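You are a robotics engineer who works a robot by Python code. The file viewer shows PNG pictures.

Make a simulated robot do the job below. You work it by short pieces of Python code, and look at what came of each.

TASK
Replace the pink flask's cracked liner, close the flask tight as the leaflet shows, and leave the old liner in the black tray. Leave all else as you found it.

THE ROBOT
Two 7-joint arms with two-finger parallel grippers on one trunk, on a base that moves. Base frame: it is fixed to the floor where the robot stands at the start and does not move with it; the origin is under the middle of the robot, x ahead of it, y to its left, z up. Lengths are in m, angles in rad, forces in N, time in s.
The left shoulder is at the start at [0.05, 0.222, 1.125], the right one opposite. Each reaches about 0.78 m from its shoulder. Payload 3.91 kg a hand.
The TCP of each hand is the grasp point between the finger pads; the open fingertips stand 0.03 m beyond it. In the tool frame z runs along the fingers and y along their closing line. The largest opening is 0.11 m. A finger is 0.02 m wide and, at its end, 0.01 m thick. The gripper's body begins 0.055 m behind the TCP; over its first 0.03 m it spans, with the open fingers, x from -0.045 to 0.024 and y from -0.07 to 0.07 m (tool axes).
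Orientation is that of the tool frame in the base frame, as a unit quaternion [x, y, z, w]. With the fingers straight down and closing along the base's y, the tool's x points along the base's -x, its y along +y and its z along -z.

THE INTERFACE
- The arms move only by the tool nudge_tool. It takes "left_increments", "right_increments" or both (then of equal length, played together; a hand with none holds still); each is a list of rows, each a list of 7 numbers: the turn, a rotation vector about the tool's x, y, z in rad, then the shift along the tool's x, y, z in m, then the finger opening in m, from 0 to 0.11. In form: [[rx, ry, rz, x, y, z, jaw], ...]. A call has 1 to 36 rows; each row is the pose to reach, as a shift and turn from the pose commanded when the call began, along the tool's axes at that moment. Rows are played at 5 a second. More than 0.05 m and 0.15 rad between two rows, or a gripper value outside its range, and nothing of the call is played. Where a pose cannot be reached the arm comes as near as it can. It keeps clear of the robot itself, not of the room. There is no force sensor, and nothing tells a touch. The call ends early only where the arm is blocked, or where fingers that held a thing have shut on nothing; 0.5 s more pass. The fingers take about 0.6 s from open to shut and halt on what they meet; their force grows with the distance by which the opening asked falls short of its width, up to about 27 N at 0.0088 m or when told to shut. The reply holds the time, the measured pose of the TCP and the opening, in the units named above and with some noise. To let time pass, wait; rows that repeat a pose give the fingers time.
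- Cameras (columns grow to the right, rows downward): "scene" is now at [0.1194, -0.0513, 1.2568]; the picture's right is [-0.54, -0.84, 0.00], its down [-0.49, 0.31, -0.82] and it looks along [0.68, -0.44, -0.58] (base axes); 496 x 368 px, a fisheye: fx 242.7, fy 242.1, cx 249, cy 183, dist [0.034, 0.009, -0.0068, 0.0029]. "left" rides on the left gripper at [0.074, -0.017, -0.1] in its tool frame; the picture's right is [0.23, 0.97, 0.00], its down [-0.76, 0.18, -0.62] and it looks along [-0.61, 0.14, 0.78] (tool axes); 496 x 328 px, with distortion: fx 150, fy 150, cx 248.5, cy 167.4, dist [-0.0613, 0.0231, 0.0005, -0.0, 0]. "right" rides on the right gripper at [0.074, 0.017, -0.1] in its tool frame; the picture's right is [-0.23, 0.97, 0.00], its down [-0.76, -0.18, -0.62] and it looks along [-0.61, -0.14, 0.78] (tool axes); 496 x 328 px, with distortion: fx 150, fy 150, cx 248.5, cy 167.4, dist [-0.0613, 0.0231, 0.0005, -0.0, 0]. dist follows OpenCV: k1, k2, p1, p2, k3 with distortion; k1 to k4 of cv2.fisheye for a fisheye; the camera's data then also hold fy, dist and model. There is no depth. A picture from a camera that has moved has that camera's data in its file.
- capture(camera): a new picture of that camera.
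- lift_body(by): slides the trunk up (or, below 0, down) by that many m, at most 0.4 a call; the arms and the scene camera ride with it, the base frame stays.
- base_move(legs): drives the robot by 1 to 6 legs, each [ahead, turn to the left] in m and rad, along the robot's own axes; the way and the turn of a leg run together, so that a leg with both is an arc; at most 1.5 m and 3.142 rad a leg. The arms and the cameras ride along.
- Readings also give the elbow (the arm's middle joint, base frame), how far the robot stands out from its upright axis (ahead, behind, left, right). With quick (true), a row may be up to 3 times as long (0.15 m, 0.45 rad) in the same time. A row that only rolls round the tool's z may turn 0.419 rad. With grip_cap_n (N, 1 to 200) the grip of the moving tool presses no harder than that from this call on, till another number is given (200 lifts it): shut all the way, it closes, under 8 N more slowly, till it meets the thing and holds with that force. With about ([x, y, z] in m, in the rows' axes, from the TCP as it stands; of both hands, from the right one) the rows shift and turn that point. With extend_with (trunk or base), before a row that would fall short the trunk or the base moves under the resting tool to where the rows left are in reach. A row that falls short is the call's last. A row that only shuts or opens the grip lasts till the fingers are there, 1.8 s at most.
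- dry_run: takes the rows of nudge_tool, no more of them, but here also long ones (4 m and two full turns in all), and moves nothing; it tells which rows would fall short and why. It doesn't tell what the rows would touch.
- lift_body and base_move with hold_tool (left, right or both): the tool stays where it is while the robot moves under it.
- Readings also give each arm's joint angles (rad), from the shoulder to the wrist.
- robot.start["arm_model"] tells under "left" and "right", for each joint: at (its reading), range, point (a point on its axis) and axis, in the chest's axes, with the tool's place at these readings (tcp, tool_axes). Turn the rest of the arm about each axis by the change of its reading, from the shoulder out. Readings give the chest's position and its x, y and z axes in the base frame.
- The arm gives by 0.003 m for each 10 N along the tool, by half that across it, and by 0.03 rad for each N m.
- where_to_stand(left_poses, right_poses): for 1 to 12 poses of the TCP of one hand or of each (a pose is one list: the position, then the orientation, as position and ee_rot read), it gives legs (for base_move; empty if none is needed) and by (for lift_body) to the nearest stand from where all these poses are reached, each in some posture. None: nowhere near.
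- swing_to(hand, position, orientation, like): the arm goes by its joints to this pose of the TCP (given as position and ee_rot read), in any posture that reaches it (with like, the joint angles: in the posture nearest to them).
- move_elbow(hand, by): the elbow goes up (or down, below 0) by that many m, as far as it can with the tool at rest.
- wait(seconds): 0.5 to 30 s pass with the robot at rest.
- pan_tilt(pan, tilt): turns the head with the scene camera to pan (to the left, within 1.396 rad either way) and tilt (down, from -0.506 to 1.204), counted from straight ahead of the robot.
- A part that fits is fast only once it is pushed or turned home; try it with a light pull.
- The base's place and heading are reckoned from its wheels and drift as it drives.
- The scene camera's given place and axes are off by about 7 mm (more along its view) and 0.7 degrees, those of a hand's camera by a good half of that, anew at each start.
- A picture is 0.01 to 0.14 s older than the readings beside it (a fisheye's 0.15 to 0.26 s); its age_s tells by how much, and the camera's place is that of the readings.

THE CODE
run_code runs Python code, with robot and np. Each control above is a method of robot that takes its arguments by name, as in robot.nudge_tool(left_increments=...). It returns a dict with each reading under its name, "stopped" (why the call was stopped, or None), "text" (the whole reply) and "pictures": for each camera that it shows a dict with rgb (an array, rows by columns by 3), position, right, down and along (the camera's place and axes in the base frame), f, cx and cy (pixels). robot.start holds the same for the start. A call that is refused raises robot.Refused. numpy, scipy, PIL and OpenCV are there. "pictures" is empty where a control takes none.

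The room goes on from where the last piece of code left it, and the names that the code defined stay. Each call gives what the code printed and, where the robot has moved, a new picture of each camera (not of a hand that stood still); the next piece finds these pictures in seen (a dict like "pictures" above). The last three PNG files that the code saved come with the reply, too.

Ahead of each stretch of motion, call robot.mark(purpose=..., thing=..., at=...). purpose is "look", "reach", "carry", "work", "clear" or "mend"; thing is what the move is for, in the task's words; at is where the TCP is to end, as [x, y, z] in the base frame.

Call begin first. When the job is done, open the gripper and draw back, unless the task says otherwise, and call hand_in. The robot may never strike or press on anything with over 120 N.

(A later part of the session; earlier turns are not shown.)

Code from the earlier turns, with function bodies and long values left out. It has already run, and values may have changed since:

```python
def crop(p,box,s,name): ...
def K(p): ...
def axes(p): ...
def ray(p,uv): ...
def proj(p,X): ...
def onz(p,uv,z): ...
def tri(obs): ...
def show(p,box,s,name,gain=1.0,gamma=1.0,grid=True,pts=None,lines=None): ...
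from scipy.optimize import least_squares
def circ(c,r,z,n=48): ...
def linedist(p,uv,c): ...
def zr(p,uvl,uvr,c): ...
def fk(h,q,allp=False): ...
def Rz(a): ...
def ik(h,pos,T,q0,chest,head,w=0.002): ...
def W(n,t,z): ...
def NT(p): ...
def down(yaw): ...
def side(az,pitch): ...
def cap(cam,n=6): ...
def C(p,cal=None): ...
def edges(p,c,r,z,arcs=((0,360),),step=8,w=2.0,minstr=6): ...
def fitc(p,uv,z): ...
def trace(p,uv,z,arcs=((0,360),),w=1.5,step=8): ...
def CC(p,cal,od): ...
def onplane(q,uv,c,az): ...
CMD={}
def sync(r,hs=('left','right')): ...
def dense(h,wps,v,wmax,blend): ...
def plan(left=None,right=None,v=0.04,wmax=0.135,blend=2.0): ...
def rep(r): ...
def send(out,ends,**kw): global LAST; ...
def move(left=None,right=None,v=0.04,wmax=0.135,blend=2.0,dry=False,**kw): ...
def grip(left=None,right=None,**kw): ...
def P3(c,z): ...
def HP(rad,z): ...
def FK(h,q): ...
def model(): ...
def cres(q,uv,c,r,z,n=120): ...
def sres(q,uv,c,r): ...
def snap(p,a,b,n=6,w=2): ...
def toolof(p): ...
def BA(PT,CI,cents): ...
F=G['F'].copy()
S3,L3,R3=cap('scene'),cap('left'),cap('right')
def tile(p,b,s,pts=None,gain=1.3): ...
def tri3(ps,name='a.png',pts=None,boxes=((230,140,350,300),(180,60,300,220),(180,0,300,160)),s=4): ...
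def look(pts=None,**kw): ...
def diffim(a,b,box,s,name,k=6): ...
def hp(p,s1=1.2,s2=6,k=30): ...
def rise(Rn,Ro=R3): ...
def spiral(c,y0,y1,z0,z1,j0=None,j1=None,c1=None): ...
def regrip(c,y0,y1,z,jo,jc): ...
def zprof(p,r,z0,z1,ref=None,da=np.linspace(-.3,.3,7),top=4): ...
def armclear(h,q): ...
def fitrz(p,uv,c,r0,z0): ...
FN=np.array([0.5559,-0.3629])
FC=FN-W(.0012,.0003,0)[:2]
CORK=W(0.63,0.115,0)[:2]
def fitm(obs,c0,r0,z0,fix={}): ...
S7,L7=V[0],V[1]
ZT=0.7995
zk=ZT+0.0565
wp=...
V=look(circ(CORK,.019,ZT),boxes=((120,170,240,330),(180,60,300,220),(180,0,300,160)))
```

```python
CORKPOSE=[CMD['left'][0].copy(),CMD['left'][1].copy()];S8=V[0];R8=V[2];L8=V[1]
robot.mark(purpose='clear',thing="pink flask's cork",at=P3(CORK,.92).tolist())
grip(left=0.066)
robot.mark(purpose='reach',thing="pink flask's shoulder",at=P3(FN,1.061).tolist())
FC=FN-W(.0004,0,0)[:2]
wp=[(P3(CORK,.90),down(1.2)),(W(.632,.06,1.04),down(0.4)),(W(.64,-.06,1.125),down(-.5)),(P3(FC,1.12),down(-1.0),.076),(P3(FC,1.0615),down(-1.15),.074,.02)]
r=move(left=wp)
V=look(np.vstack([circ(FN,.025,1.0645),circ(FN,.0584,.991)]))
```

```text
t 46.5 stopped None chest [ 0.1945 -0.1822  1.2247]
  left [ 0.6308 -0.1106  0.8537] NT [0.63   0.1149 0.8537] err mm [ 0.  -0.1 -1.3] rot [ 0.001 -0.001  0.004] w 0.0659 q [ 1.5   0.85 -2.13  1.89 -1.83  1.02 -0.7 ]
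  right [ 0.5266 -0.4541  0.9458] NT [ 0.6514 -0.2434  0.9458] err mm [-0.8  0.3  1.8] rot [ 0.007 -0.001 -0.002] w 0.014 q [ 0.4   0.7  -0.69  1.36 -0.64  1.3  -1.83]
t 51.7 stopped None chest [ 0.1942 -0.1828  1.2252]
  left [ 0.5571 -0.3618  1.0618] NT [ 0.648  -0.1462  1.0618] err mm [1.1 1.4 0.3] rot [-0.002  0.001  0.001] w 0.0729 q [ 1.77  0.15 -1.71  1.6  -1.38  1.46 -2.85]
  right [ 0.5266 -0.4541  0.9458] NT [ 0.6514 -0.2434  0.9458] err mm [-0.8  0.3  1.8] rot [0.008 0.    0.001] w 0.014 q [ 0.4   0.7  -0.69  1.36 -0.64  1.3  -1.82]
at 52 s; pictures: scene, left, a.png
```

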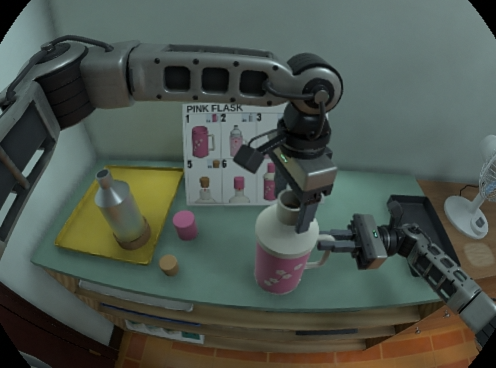

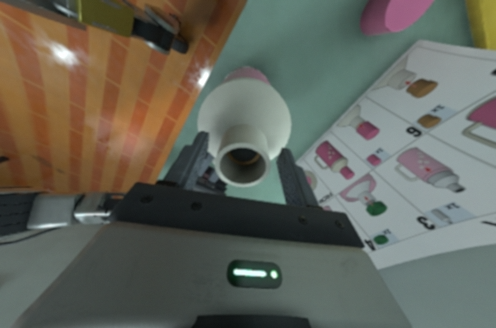

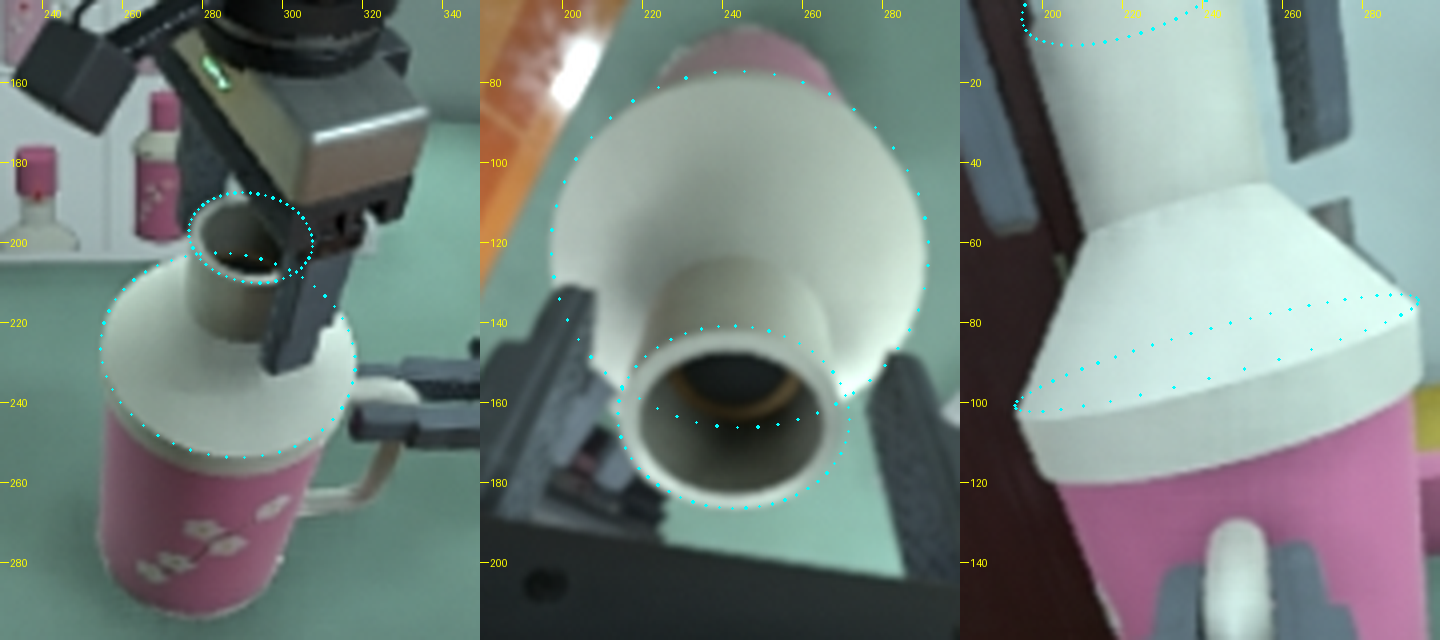

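```python
r=grip(left=0.03)
robot.mark(purpose='work',thing="pink flask's shoulder",at=P3(FN,1.068).tolist())
FC=FN-W(.0009,.0006,0)[:2]
r=move(left=spiral(FC,-1.15,0.2,1.0615,1.0635),wmax=0.25,blend=2.0)
zs=zprof(cap('right'),.0584,.97,1.005);print(zs)
if zs[0][0]>0.975:
    r=move(left=spiral(FC,0.2,4.7,1.064,1.069),wmax=0.38,blend=1.0)
V=look(np.vstack([circ(FN,.025,1.0645),circ(FN,.0584,.991)]));print(zprof(V[2],.0584,.97,1.005))
```

```text
t 52.7 stopped None chest [ 0.1941 -0.1829  1.2252]
  left [ 0.5556 -0.3632  1.0621] NT [ 0.6471 -0.1481  1.0621] err mm [ 0.2 -0.4  0.6] rot [-0.002  0.001 -0.   ] w 0.0485 q [ 1.76  0.14 -1.7   1.6  -1.38  1.46 -2.85]
  right [ 0.5267 -0.4541  0.9459] NT [ 0.6515 -0.2434  0.9459] err mm [-0.7  0.4  1.9] rot [ 0.008  0.001 -0.002] w 0.014 q [ 0.4   0.7  -0.69  1.36 -0.64  1.3  -1.82]
t 54.7 stopped None chest [ 0.194  -0.1828  1.2251]
  left [ 0.5545 -0.3637  1.0624] NT [ 0.6462 -0.1489  1.0624] err mm [-0.1 -0.6 -1.1] rot [0.    0.    0.004] w 0.0485 q [ 1.85  0.13 -1.8   1.6  -1.3   1.38 -1.51]
  right [ 0.5268 -0.4543  0.9458] NT [ 0.6516 -0.2435  0.9458] err mm [-0.5  0.2  1.8] rot [ 0.009 -0.001 -0.   ] w 0.014 q [ 0.4   0.7  -0.69  1.36 -0.64  1.3  -1.82]
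[(0.9757, 47), (0.9918, 23)]
t 57.6 stopped None chest [ 0.1941 -0.183   1.2248]
  left [ 0.5544 -0.3635  1.0663] NT [ 0.646  -0.1488  1.0663] err mm [-0.3 -0.5 -2.7] rot [0.    0.    0.007] w 0.0485 q [ 2.31 -0.13 -2.34  1.6  -0.62  0.94  2.66]
  right [ 0.5268 -0.4543  0.9459] NT [ 0.6516 -0.2435  0.9459] err mm [-0.5  0.2  1.9] rot [ 0.013 -0.002  0.002] w 0.014 q [ 0.4   0.7  -0.69  1.36 -0.63  1.3  -1.83]
[(0.9753, 35), (0.9785, 72), (0.9947, 21)]
at 58 s; pictures: scene, left, a.png
```

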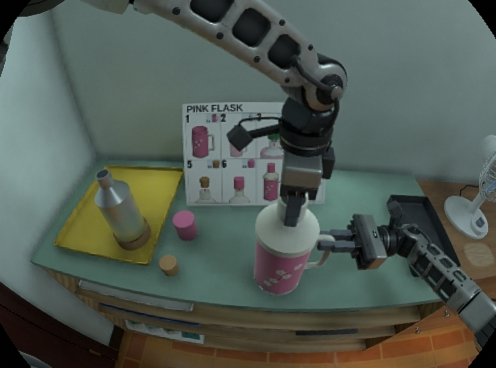

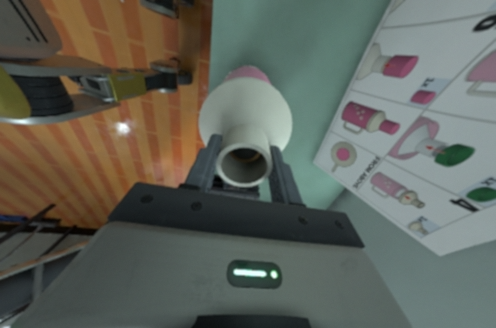

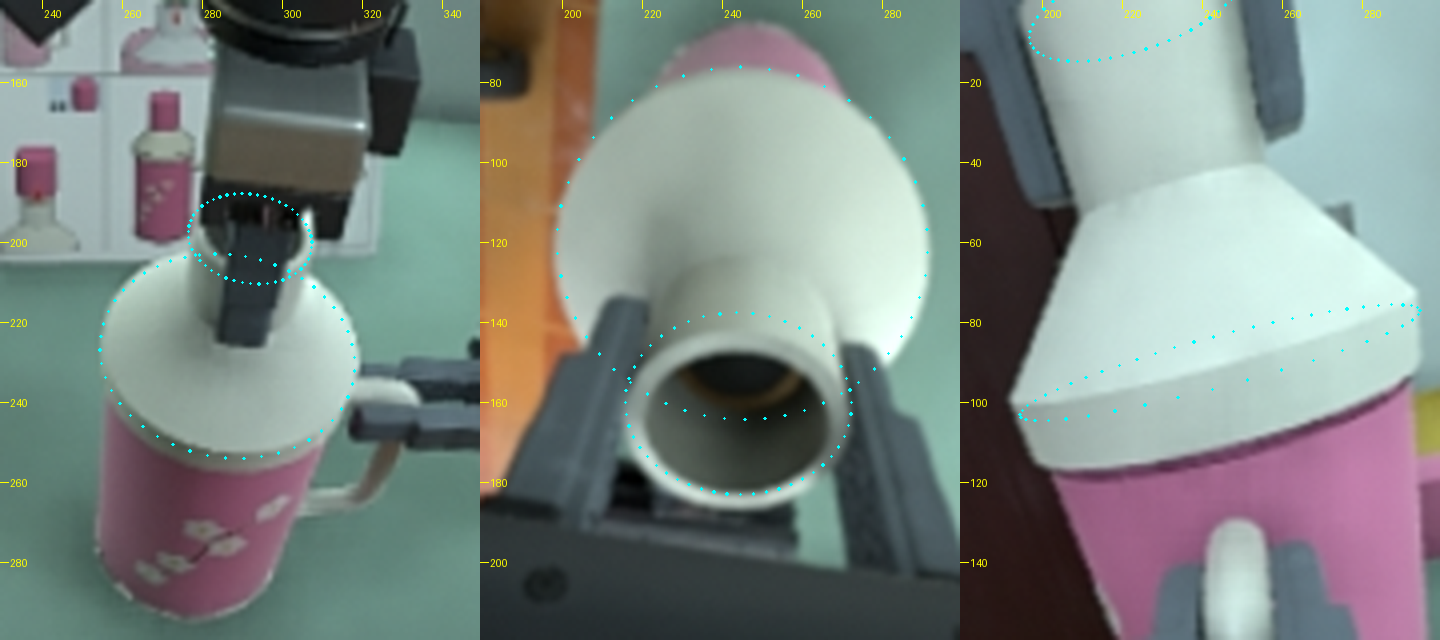

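```python
r=regrip(FC,4.7,0.0,1.0655,0.066,0.03)
SHZ0=r['left_position'][2];print(zprof(cap('right'),.0584,.97,1.005))
r=move(left=spiral(FC,0.0,3.0,1.068,1.0715),wmax=0.38,blend=1.0)
zs=zprof(cap('right'),.0584,.97,1.01);print(zs)
V=look(np.vstack([circ(FN,.025,1.0645),circ(FN,.0584,.991)]))
```

```text
t 58.3 stopped None chest [ 0.1938 -0.1825  1.2249]
  left [ 0.5554 -0.3631  1.071 ] NT [ 0.6468 -0.1481  1.071 ] err mm [0.5 0.2 2. ] rot [ 0.    -0.003  0.007] w 0.0665 q [ 2.32 -0.12 -2.34  1.59 -0.62  0.95  2.65]
  right [ 0.5269 -0.4537  0.9457] NT [ 0.6515 -0.2429  0.9457] err mm [-0.7  0.8  1.7] rot [ 0.01  -0.001  0.001] w 0.014 q [ 0.4   0.7  -0.69  1.36 -0.64  1.3  -1.83]
t 61.6 stopped None chest [ 0.1938 -0.1824  1.225 ]
  left [ 0.5548 -0.3636  1.0639] NT [ 0.6464 -0.1487  1.0639] err mm [ 0.1 -0.4 -1.6] rot [0.    0.    0.002] w 0.0665 q [ 1.82  0.14 -1.76  1.6  -1.32  1.41 -1.7 ]
  right [ 0.5269 -0.4537  0.9458] NT [ 0.6515 -0.2429  0.9458] err mm [-0.7  0.8  1.8] rot [ 0.009 -0.001 -0.   ] w 0.014 q [ 0.4   0.7  -0.69  1.36 -0.64  1.3  -1.83]
t 62.1 stopped None chest [ 0.1938 -0.1825  1.225 ]
  left [ 0.5546 -0.3633  1.0637] NT [ 0.6462 -0.1485  1.0637] err mm [-0.2 -0.2 -1.8] rot [0.002 0.002 0.002] w 0.0485 q [ 1.83  0.14 -1.76  1.6  -1.32  1.41 -1.7 ]
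  right [ 0.5268 -0.4538  0.9457] NT [ 0.6514 -0.243   0.9457] err mm [-0.7  0.7  1.7] rot [ 0.009 -0.001 -0.   ] w 0.014 q [ 0.4   0.7  -0.69  1.36 -0.64  1.3  -1.83]
[(0.9753, 35), (0.9785, 72), (0.9947, 20)]
t 64.3 stopped None chest [ 0.1942 -0.183   1.2248]
  left [ 0.555  -0.3645  1.0678] NT [ 0.6469 -0.1495  1.0678] err mm [ 0.6 -1.2 -3.7] rot [ 0.006 -0.003 -0.002] w 0.0485 q [ 2.1   0.03 -2.08  1.59 -0.99  1.15  1.17]
  right [ 0.5267 -0.4544  0.9464] NT [ 0.6516 -0.2436  0.9464] err mm [-0.6  0.1  2.4] rot [0.014 0.001 0.003] w 0.014 q [ 0.4   0.7  -0.69  1.36 -0.63  1.3  -1.82]
[(0.9752, 27), (0.9805, 67), (0.9967, 22)]
at 64 s; pictures: scene, right, left, a.png
```

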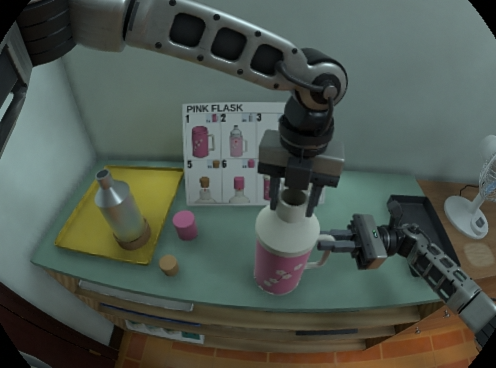

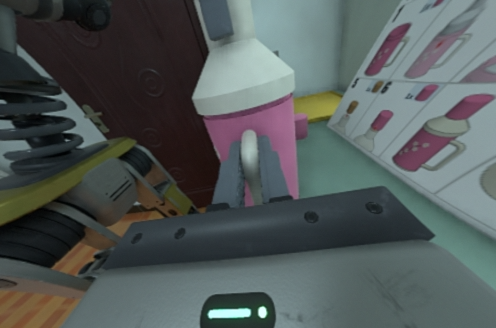

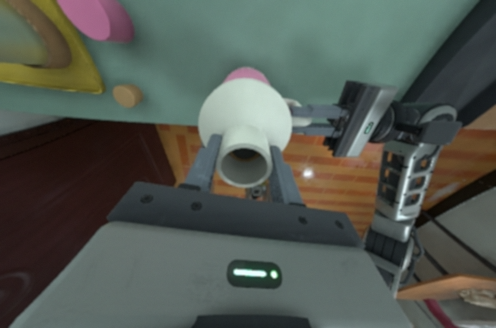

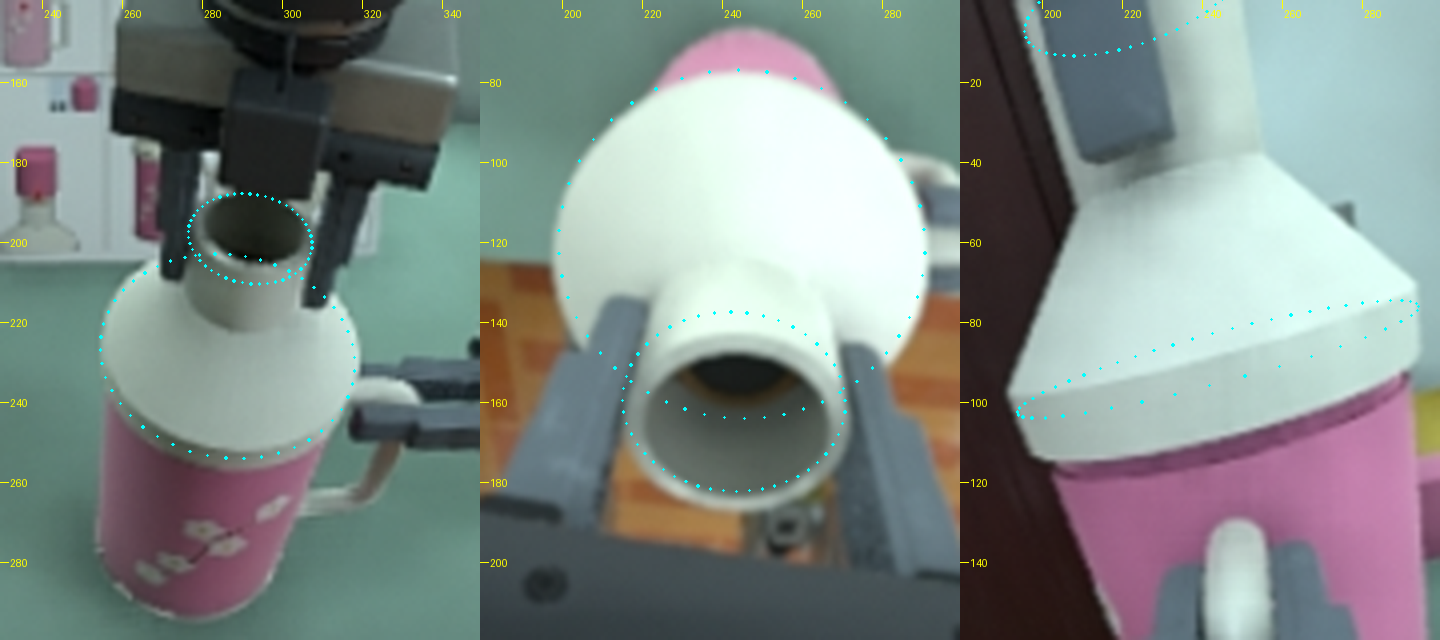

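```python
r=move(left=spiral(FC,3.0,4.7,1.0715,1.0725),wmax=0.38,blend=1.0)
V=look(np.vstack([circ(FN,.025,1.0645),circ(FN,.0584,.991)]));print(zprof(V[2],.0584,.97,1.01))
```

```text
t 66.0 stopped None chest [ 0.1943 -0.1829  1.2254]
  left [ 0.5562 -0.3647  1.0701] NT [ 0.6481 -0.1493  1.0701] err mm [ 1.8 -1.  -2.4] rot [ 0.002  0.003 -0.001] w 0.0485 q [ 2.31 -0.12 -2.33  1.59 -0.62  0.96  2.65]
  right [ 0.5259 -0.4549  0.9462] NT [ 0.651  -0.2444  0.9462] err mm [-1.2 -0.7  2.2] rot [ 0.015  0.004 -0.001] w 0.014 q [ 0.4   0.7  -0.69  1.36 -0.63  1.3  -1.83]
[(0.9752, 26), (0.9795, 4), (0.9816, 64), (0.9979, 24)]
at 66 s; pictures: scene, left, a.png
```

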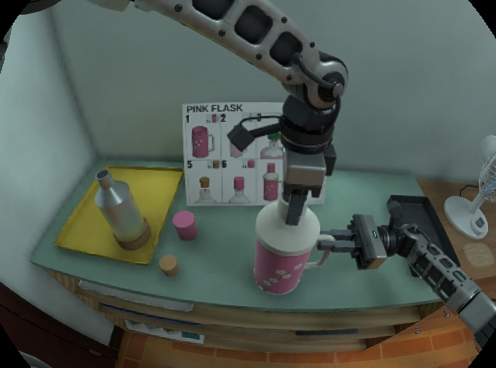

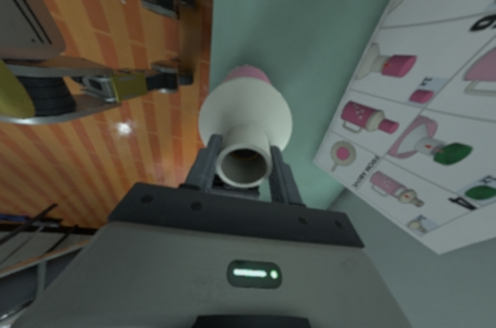

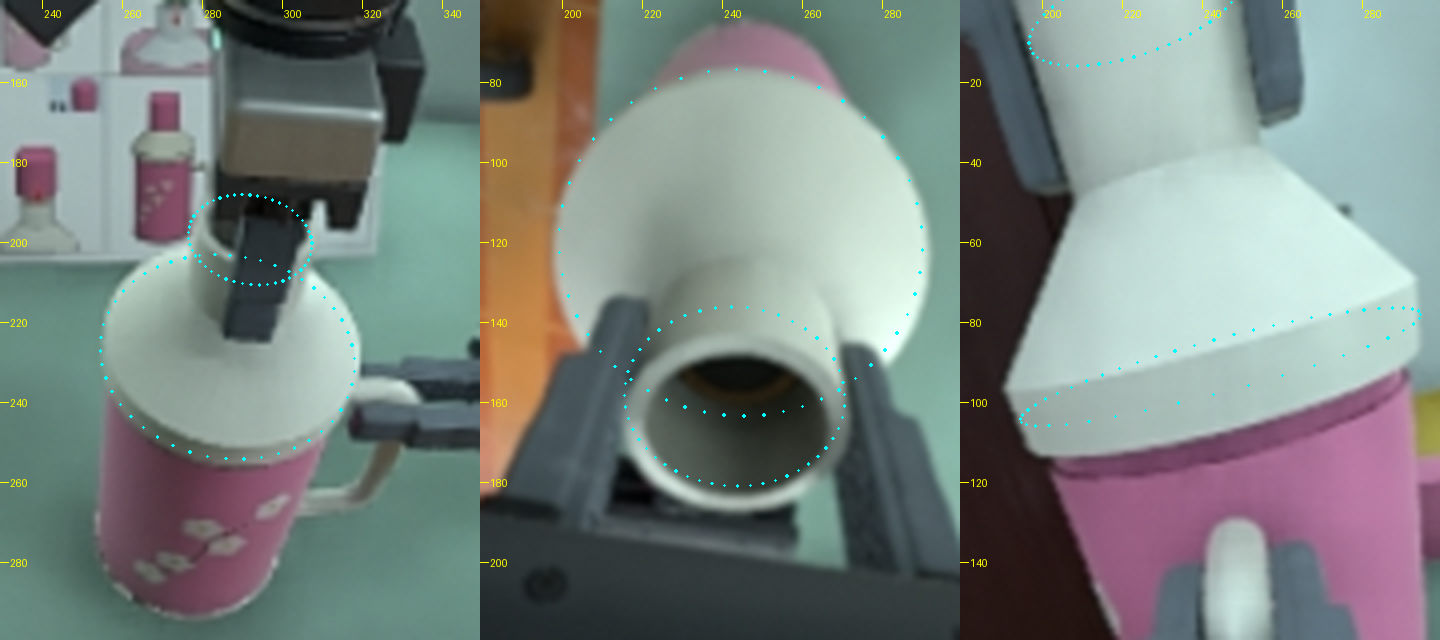

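```python
r=regrip(FC,4.7,0.0,1.069,0.066,0.03)
SHZ0=r['left_position'][2];print(zprof(cap('right'),.0584,.97,1.005))
def skirt(p=None):
    z=zprof(p or cap('right',4),.0584,.972,1.005);return max(z,key=lambda a:a[1])[0]
r=move(left=spiral(FC,0.0,2.4,1.071,1.0745),wmax=0.38,blend=1.0)
z=skirt();print(z);yaw=2.4
if z<0.9845:
    r=move(left=spiral(FC,2.4,4.7,1.0745,1.076),wmax=0.38,blend=1.0);yaw=4.7
V=look(np.vstack([circ(FN,.025,1.0645),circ(FN,.0584,.991)]));print(zprof(V[2],.0584,.97,1.01))
```

```text
t 66.7 stopped None chest [ 0.1937 -0.1824  1.2255]
  left [ 0.5562 -0.3627  1.0739] NT [ 0.6474 -0.1474  1.0739] err mm [1.1 0.9 1.4] rot [0.003 0.    0.004] w 0.0664 q [ 2.32 -0.12 -2.33  1.59 -0.62  0.96  2.65]
  right [ 0.5264 -0.4525  0.9462] NT [ 0.6506 -0.242   0.9462] err mm [-1.5  1.8  2.2] rot [ 0.008 -0.002  0.003] w 0.014 q [ 0.4   0.7  -0.69  1.36 -0.64  1.3  -1.83]
t 69.9 stopped None chest [ 0.1938 -0.1825  1.2254]
  left [ 0.5543 -0.3623  1.0692] NT [ 0.6455 -0.1477  1.0692] err mm [-0.8  0.6  0.2] rot [-0.004 -0.003 -0.004] w 0.0664 q [ 1.83  0.14 -1.76  1.6  -1.32  1.41 -1.71]
  right [ 0.5264 -0.4525  0.9463] NT [ 0.6506 -0.242   0.9463] err mm [-1.5  1.8  2.3] rot [ 0.005 -0.001  0.004] w 0.014 q [ 0.4   0.7  -0.69  1.36 -0.64  1.3  -1.83]
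t 70.6 stopped None chest [ 0.1937 -0.1825  1.2254]
  left [ 0.5544 -0.3623  1.0691] NT [ 0.6456 -0.1477  1.0691] err mm [-0.7  0.6  0.1] rot [-0.006  0.001  0.004] w 0.0486 q [ 1.83  0.14 -1.76  1.6  -1.31  1.41 -1.7 ]
  right [ 0.5266 -0.4525  0.9463] NT [ 0.6508 -0.2419  0.9463] err mm [-1.4  1.8  2.3] rot [ 0.007  0.001 -0.   ] w 0.014 q [ 0.4   0.7  -0.69  1.36 -0.64  1.3  -1.82]
[(0.9753, 26), (0.9816, 66), (0.9979, 24)]
t 72.7 stopped None chest [ 0.1942 -0.1822  1.2241]
  left [ 0.555  -0.3633  1.0745] NT [ 0.6465 -0.1484  1.0745] err mm [ 0.2 -0.1  0. ] rot [-0.001 -0.004  0.002] w 0.0484 q [ 2.04  0.08 -1.98  1.59 -1.08  1.23  0.61]
  right [ 0.5262 -0.4525  0.9463] NT [ 0.6504 -0.242   0.9463] err mm [-1.7  1.7  2.3] rot [0.008 0.    0.001] w 0.014 q [ 0.4   0.7  -0.69  1.36 -0.64  1.3  -1.82]
0.9879
[(0.9753, 14), (0.9857, 6), (0.9879, 66), (1.0041, 22)]
at 73 s; pictures: scene, left, a.png
```

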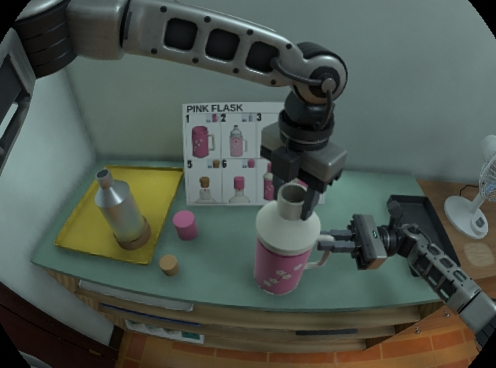

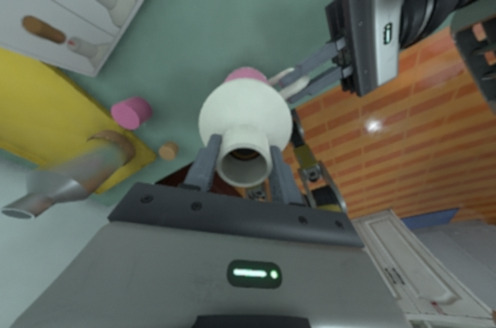

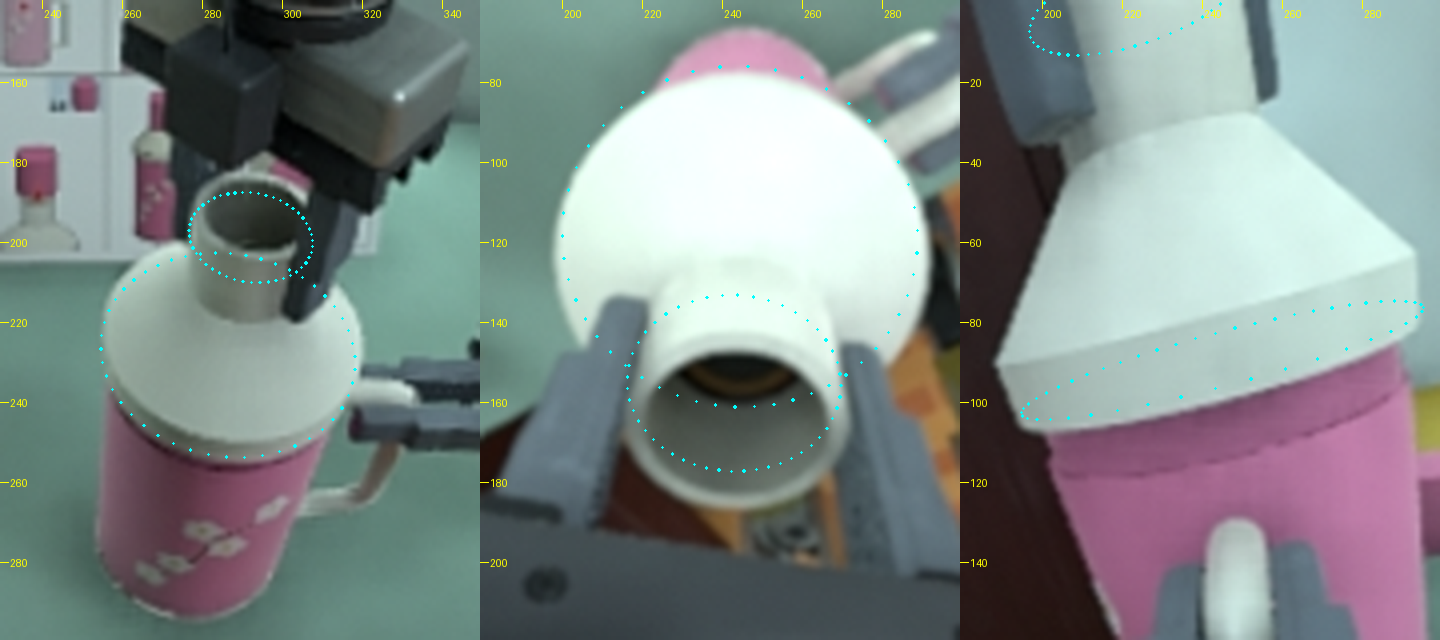

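```python
SH=W(0.755,-0.02,0)[:2];SHOFF=0.087;R9=V[2];L9=V[1]
robot.mark(purpose='carry',thing="pink flask's shoulder",at=P3(SH,ZT+SHOFF).tolist())
r=move(left=[(P3(FC,1.10),None,None,.015),(P3(FC,1.15),down(2.55))])
V=look(boxes=((250,160,330,270),(200,70,280,180),(190,0,300,110)),s=5.5)
```

```text
t 74.1 stopped None chest [ 0.1942 -0.1823  1.2241]
  left [ 0.5548 -0.3634  1.1492] NT [ 0.6464 -0.1485  1.1492] err mm [ 0.  -0.3 -0.8] rot [-0.004  0.     0.003] w 0.0484 q [ 2.16  0.1  -1.9   1.53 -0.96  1.37  0.7 ]
  right [ 0.5262 -0.4525  0.9463] NT [ 0.6504 -0.242   0.9463] err mm [-1.7  1.7  2.3] rot [ 0.006 -0.     0.003] w 0.014 q [ 0.4   0.7  -0.69  1.36 -0.64  1.3  -1.82]
at 74 s; pictures: scene, left, a.png
```

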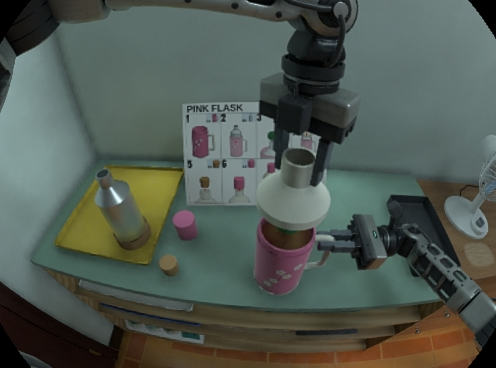

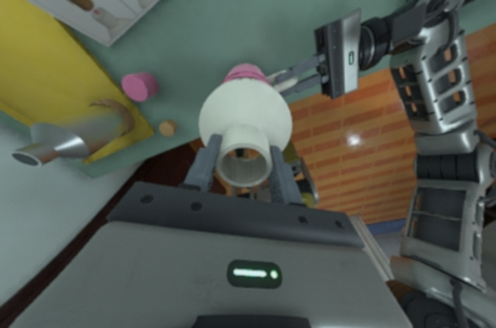

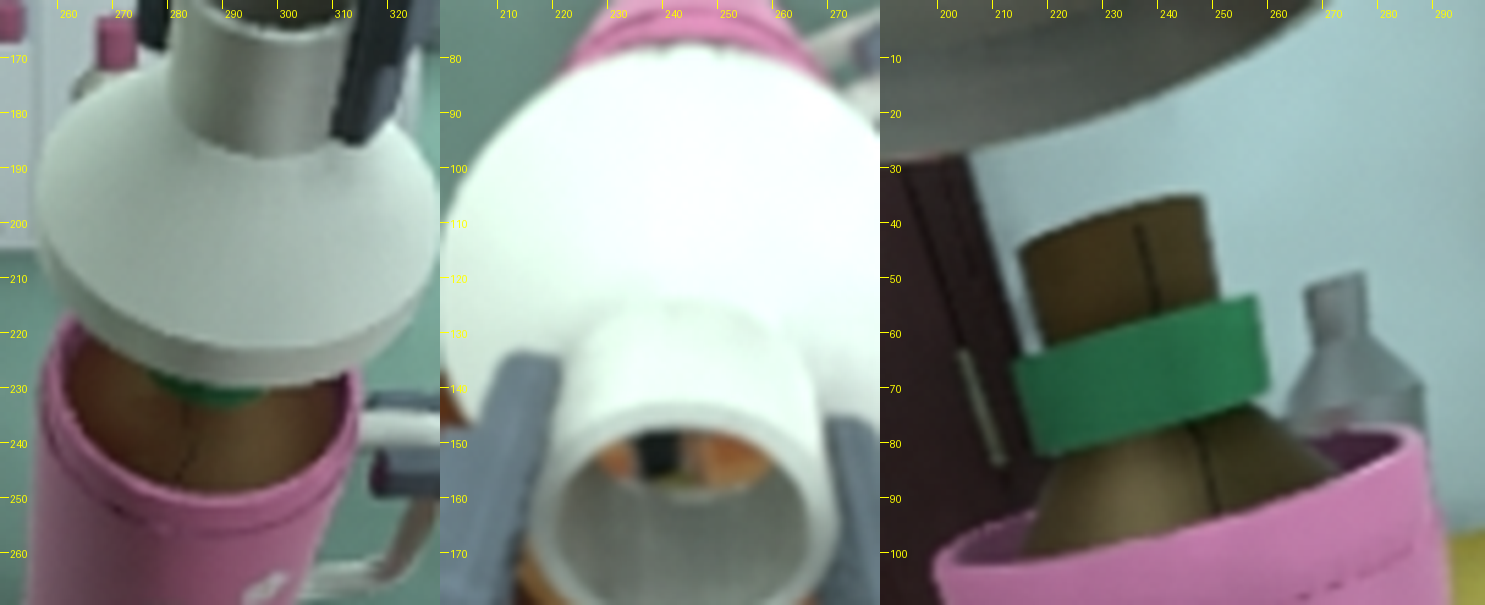

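```python
zs_=ZT+SHOFF
wp=[(W(.71,-.06,1.145),down(2.7)),(W(.752,-.022,1.08),down(2.85)),(P3(SH,.94),down(3.0)),(P3(SH,zs_+.012),None,None,.025),(P3(SH,zs_-.001),None,None,.008)]
r=move(left=wp)
V=look(circ(SH,.0584,ZT),boxes=((180,170,330,290),(190,60,300,180),(180,10,300,130)))
```

```text
t 77.2 stopped None chest [ 0.194  -0.1822  1.2246]
  left [ 0.7026 -0.2813  0.8869] NT [ 0.7565 -0.0203  0.8869] err mm [ 1.5 -0.3  1.4] rot [0.002 0.    0.003] w 0.0484 q [ 1.62  0.23 -2.21  1.25 -1.29  1.    0.8 ]
  right [ 0.5261 -0.4526  0.9463] NT [ 0.6504 -0.2422  0.9463] err mm [-1.8  1.6  2.3] rot [0.008 0.    0.001] w 0.014 q [ 0.4   0.7  -0.69  1.36 -0.64  1.3  -1.83]
at 77 s; pictures: scene, left, a.png
```

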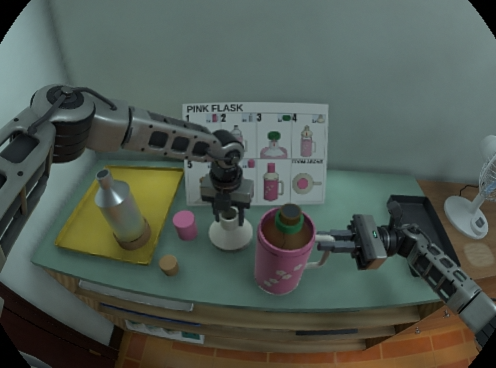

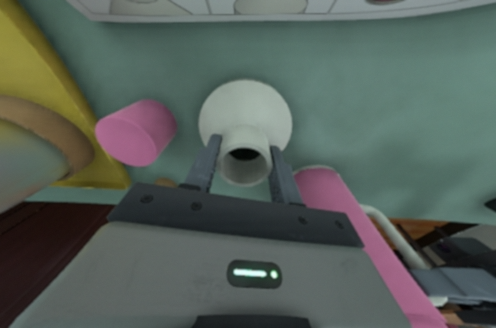

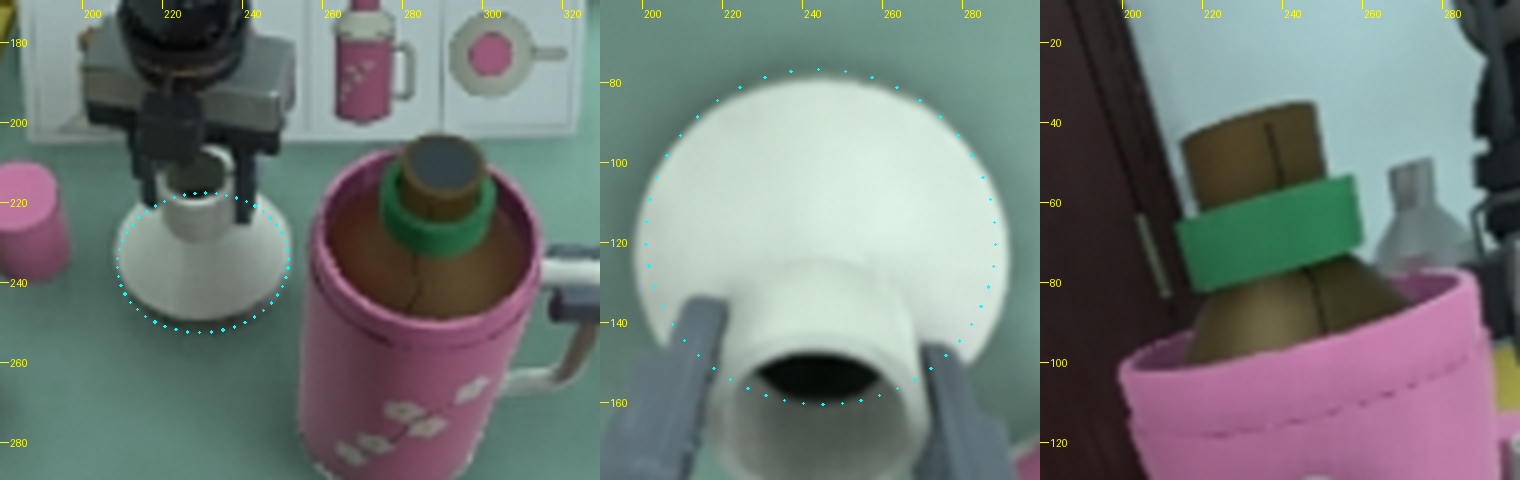

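```python
SHPOSE=[CMD['left'][0].copy(),CMD['left'][1].copy()];SHMEAS=np.array(r['left_position'])
S10=cap('scene',10);R10=cap('right',10)
tri3((S10,R10),boxes=((253,195,320,262),(200,25,267,92)),s=11)
def side_meas(p,a,b,c,d,ref=None):
    """offset along n-ish and radius from two silhouette edges, in the flask-fixed right view"""
    q=C(ref or R3);v=F-q['position'][:2];D=np.linalg.norm(v);out=[]
    for e in(snap(p,a,b,8),snap(p,c,d,8)):
        dd=ray(q,e);h=dd[:,:2]/np.linalg.norm(dd[:,:2],axis=1,keepdims=True);out.append(np.mean(h[:,0]*v[1]-h[:,1]*v[0]))
    return round((out[0]+out[1])/2,4),round((out[1]-out[0])/2,4)
print('neck',side_meas(R10,(215.5,47),(219,59),(248.7,38),(250.7,51)))
print('seal',side_meas(R10,(214.3,68),(217,79),(258,56),(260,68)))
print('rim',side_meas(R10,(199.7,104),(202,112),(288.3,82),(289.3,90)))
print('seal z',zprof(R10,.0235,1.0,1.03),'neck top',zprof(R10,.0175,1.03,1.045),'rim',zprof(R10,.053,.98,1.0))
print('mouth',fitc(S10,trace(S10,[(279.5,210),(289,202.3),(301,212),(291,219.5)],1.037,w=.8),1.037))
print('rim',fitc(S10,trace(S10,[(257,226),(270,209),(314.3,228),(287,251.5),(307,213.5)],.99,((-140,-70),(70,140))),.99))
```

```text
neck (np.float64(-0.0016), np.float64(0.018))
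seal (np.float64(-0.0018), np.float64(0.0248))
rim (np.float64(-0.0016), np.float64(0.0533))
seal z [(1.0012, 6), (1.0034, 28), (1.0198, 34)] neck top [(1.0362, 84)] rim [(0.9904, 61), (0.9988, 4)]
mouth (array([ 0.5538, -0.3627]), np.float64(0.01801472475297035))
rim (array([ 0.5553, -0.3601]), np.float64(0.051599404044951835))
at 77 s; pictures: a.png
```

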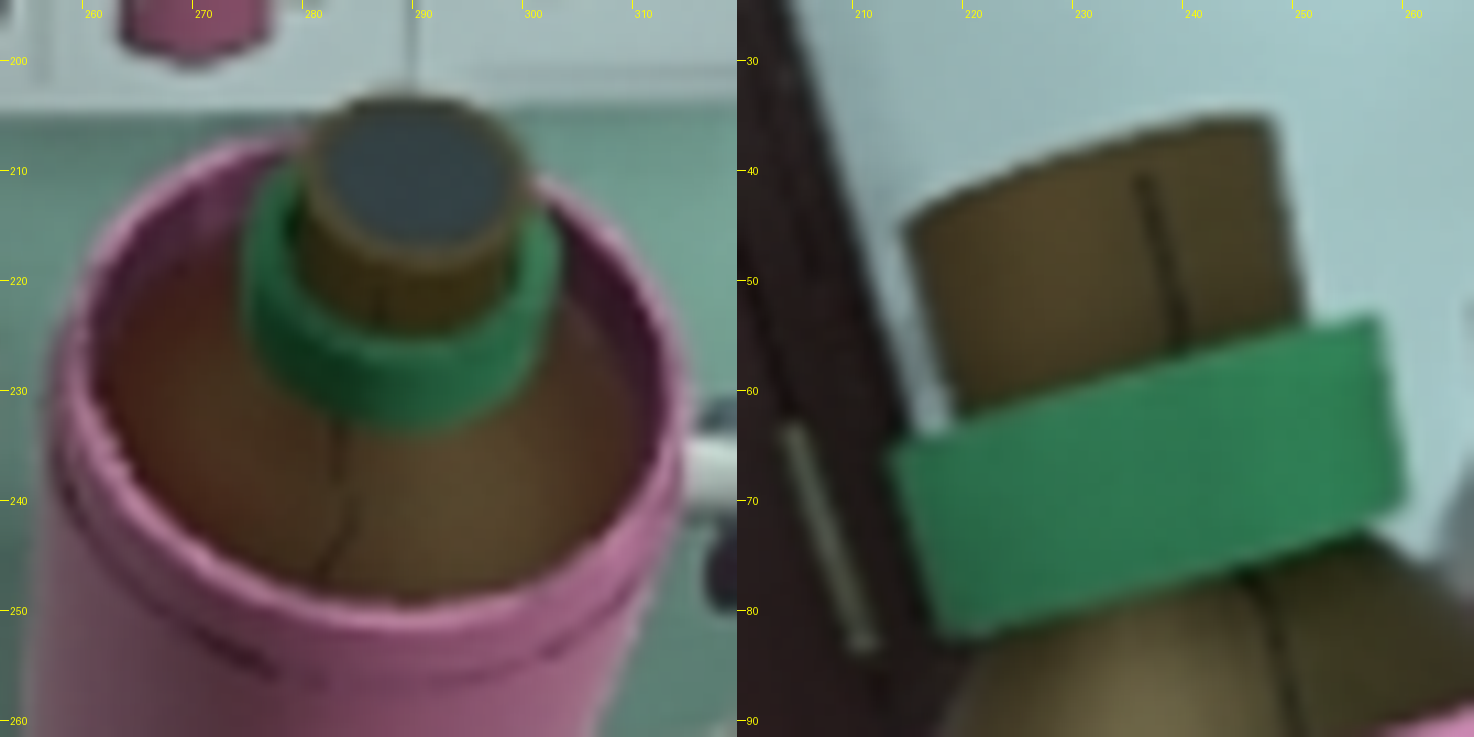

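```python
robot.mark(purpose='clear',thing="pink flask's shoulder",at=P3(SH,.95).tolist())
grip(left=0.072)
FN=np.array([0.555,-0.3624]);FC=FN-W(.0006,.0004,0)[:2]
robot.mark(purpose='reach',thing="green seal ring",at=P3(FN,1.036).tolist())
wp=[(P3(SH,.96),down(2.9)),(W(.735,-.04,1.07),down(2.4)),(W(.665,-.125,1.10),down(1.8)),(P3(FC,1.09),down(1.62)),(P3(FC,1.036),down(1.6),.07,.02)]
r=move(left=wp)
V=look(np.vstack([circ(FN,.0248,1.0198),circ(FN,.018,1.0362),circ(FN,.0533,.9904)]))
```

```text
t 77.7 stopped None chest [ 0.1942 -0.1823  1.2245]
  left [ 0.7017 -0.2812  0.8844] NT [ 0.7557 -0.0205  0.8844] err mm [ 0.7 -0.5 -1.1] rot [0.002 0.    0.003] w 0.0722 q [ 1.62  0.23 -2.21  1.25 -1.29  1.    0.8 ]
  right [ 0.5262 -0.4526  0.9463] NT [ 0.6505 -0.2421  0.9463] err mm [-1.7  1.6  2.3] rot [0.01  0.001 0.003] w 0.014 q [ 0.4   0.7  -0.69  1.36 -0.64  1.3  -1.82]
t 81.5 stopped None chest [ 0.1942 -0.1822  1.2243]
  left [ 0.5534 -0.3626  1.0375] NT [ 0.6448 -0.1483  1.0375] err mm [-0.8 -0.3  1.5] rot [ 0.001  0.002 -0.002] w 0.0693 q [ 1.88  0.1  -1.92  1.61 -1.26  1.26 -0.12]
  right [ 0.5262 -0.4527  0.9463] NT [ 0.6505 -0.2422  0.9463] err mm [-1.7  1.5  2.3] rot [ 0.007 -0.001  0.002] w 0.014 q [ 0.4   0.7  -0.69  1.36 -0.64  1.3  -1.82]
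at 82 s; pictures: scene, left, a.png
```

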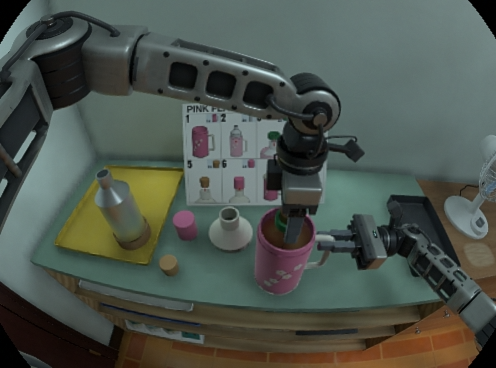

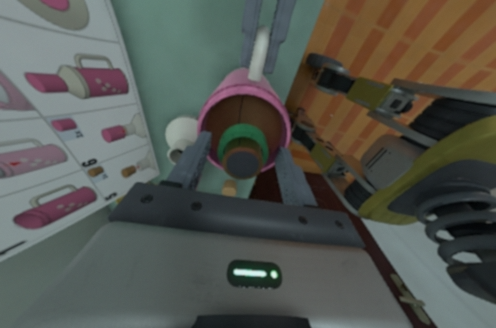

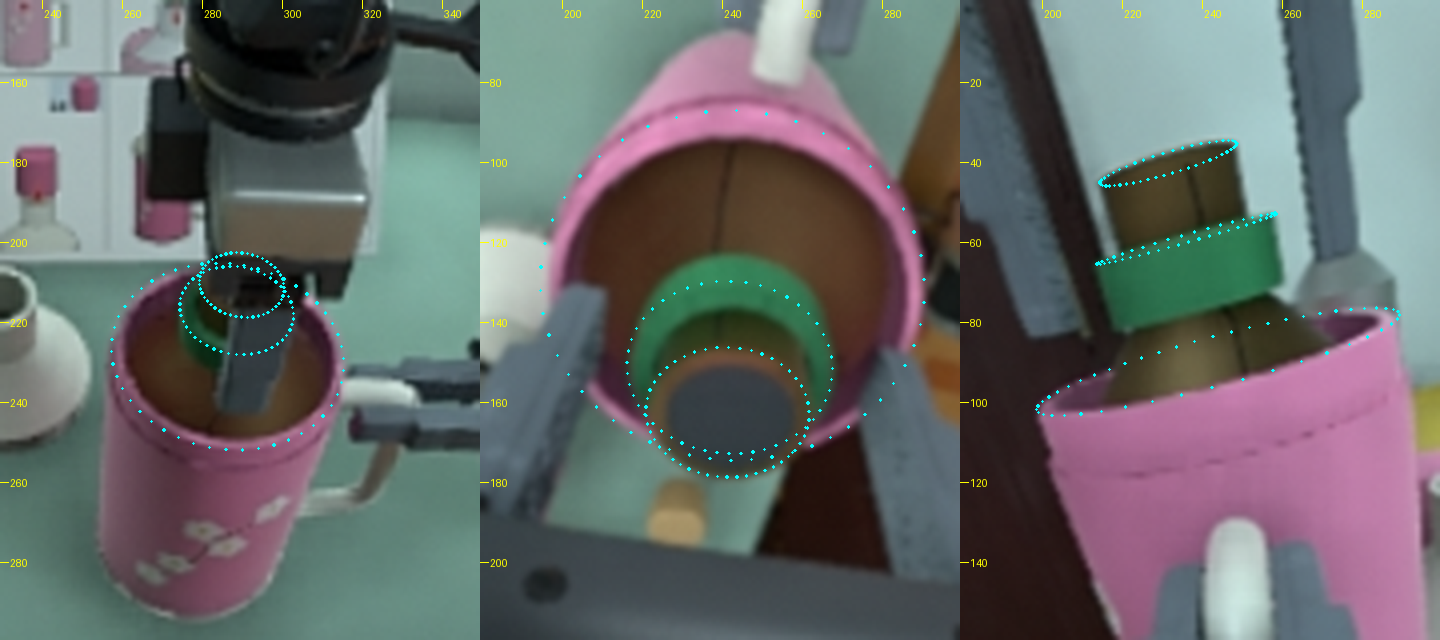

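```python
FC=FN+W(.0004,0,0)[:2]
r=move(left=[(P3(FC,1.0352),None,.058)],blend=0.0)
r=grip(left=0.04);SEALZ=r['left_position'][2];L11=cap('left');R11=cap('right')
robot.mark(purpose='work',thing="green seal ring",at=P3(FN,1.046).tolist())
r=move(left=[(P3(FC,1.0452),)],v=0.005)
V=look(np.vstack([circ(FN,.018,1.0362)]))
print('seal z',zprof(V[2],.0235,1.0,1.035),'neck top',zprof(V[2],.0175,1.03,1.05))
```

```text
t 82.2 stopped None chest [ 0.1942 -0.1823  1.2243]
  left [ 0.5553 -0.3612  1.0359] NT [ 0.6461 -0.1463  1.0359] err mm [-0.5  1.2  0.7] rot [ 0.001  0.002 -0.002] w 0.0585 q [ 1.88  0.1  -1.92  1.61 -1.26  1.26 -0.12]
  right [ 0.5262 -0.4527  0.9463] NT [ 0.6505 -0.2422  0.9463] err mm [-1.7  1.5  2.3] rot [ 0.006 -0.     0.003] w 0.014 q [ 0.4   0.7  -0.69  1.36 -0.64  1.3  -1.82]
t 82.8 stopped None chest [ 0.1942 -0.1823  1.2243]
  left [ 0.5559 -0.3613  1.0346] NT [ 0.6467 -0.1462  1.0346] err mm [ 0.1  1.3 -0.6] rot [-0.002  0.001 -0.002] w 0.0483 q [ 1.88  0.1  -1.92  1.61 -1.26  1.26 -0.12]
  right [ 0.5262 -0.4526  0.9463] NT [ 0.6505 -0.2421  0.9463] err mm [-1.7  1.6  2.3] rot [ 0.007 -0.001  0.002] w 0.014 q [ 0.4   0.7  -0.69  1.36 -0.64  1.3  -1.82]
t 84.1 stopped None chest [ 0.1942 -0.1823  1.2243]
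  left [ 0.5555 -0.3628  1.0455] NT [ 0.6468 -0.1477  1.0455] err mm [ 0.2 -0.2  0.3] rot [ 0.001  0.002 -0.002] w 0.0483 q [ 1.89  0.1  -1.9   1.6  -1.24  1.28 -0.13]
  right [ 0.5262 -0.4528  0.9463] NT [ 0.6505 -0.2423  0.9463] err mm [-1.6  1.4  2.3] rot [ 0.009 -0.001 -0.   ] w 0.014 q [ 0.4   0.7  -0.69  1.36 -0.64  1.3  -1.82]
seal z [(1.0053, 21), (1.0129, 46), (1.0296, 39), (1.0346, 24)] neck top [(1.0304, 28), (1.0362, 87)]
at 84 s; pictures: scene, left, a.png
```

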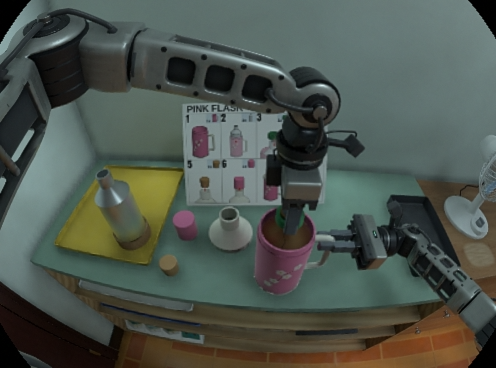

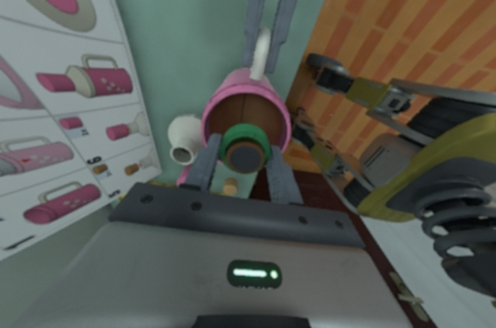

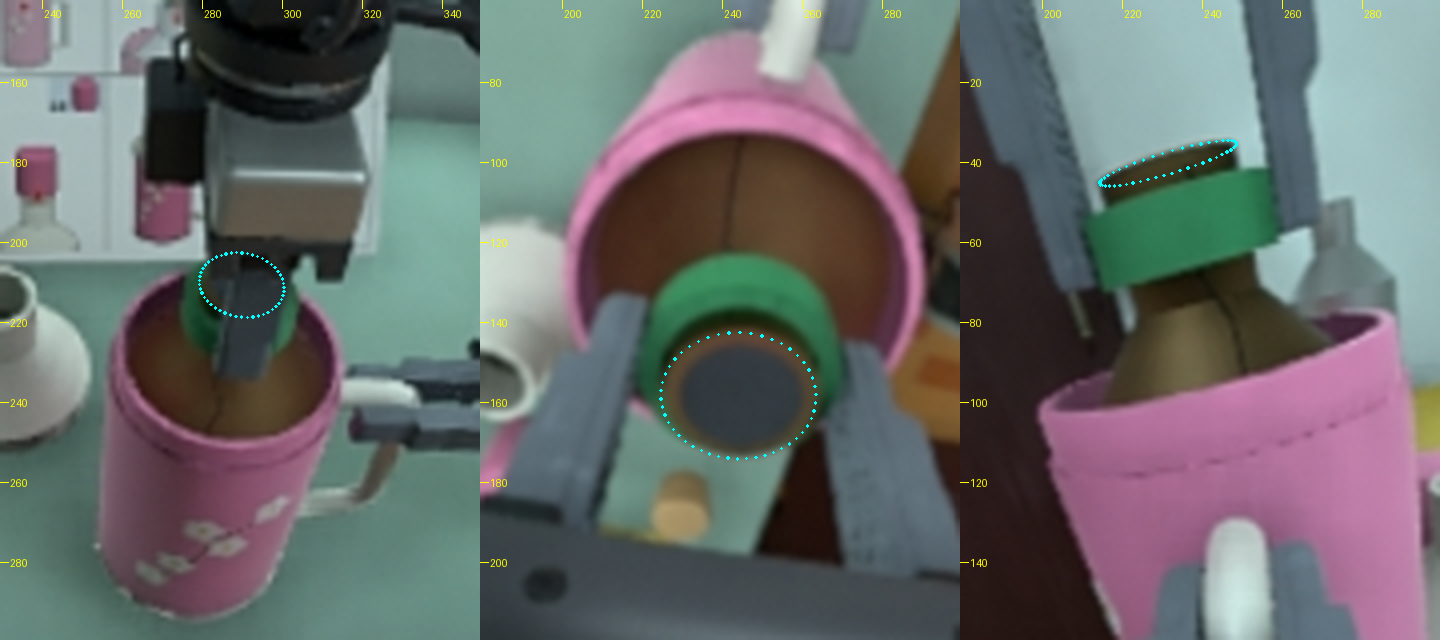

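```python
SEAL=W(0.617,0.03,0)[:2];ze=ZT+0.0322;L12=V[1];R12=V[2]
robot.mark(purpose='carry',thing="green seal ring",at=P3(SEAL,ze).tolist())
wp=[(P3(FC,1.07),None,None,.012),(P3(FC,1.10),down(1.55),None,.02),(W(.635,-.06,1.09),down(1.15)),(W(.62,.02,1.0),down(.7)),(P3(SEAL,.89),down(.5)),(P3(SEAL,ze+.012),None,None,.025),(P3(SEAL,ze-.0005),None,None,.008)]
r=move(left=wp)
V=look(circ(SEAL,.0248,ZT),boxes=((150,190,300,310),(190,80,300,200),(180,10,300,130)))
```

```text
t 88.2 stopped None chest [ 0.1941 -0.1822  1.2238]
  left [ 0.5914 -0.188   0.8314] NT [0.6199 0.0287 0.8314] err mm [ 2.9 -1.3  0.2] rot [0.    0.    0.002] w 0.0486 q [ 1.48  0.57 -2.17  1.84 -1.86  0.97 -1.23]
  right [ 0.5262 -0.4527  0.9463] NT [ 0.6505 -0.2422  0.9463] err mm [-1.7  1.5  2.3] rot [ 0.006 -0.     0.003] w 0.014 q [ 0.4   0.7  -0.69  1.36 -0.64  1.3  -1.82]
at 88 s; pictures: scene, left, a.png
```

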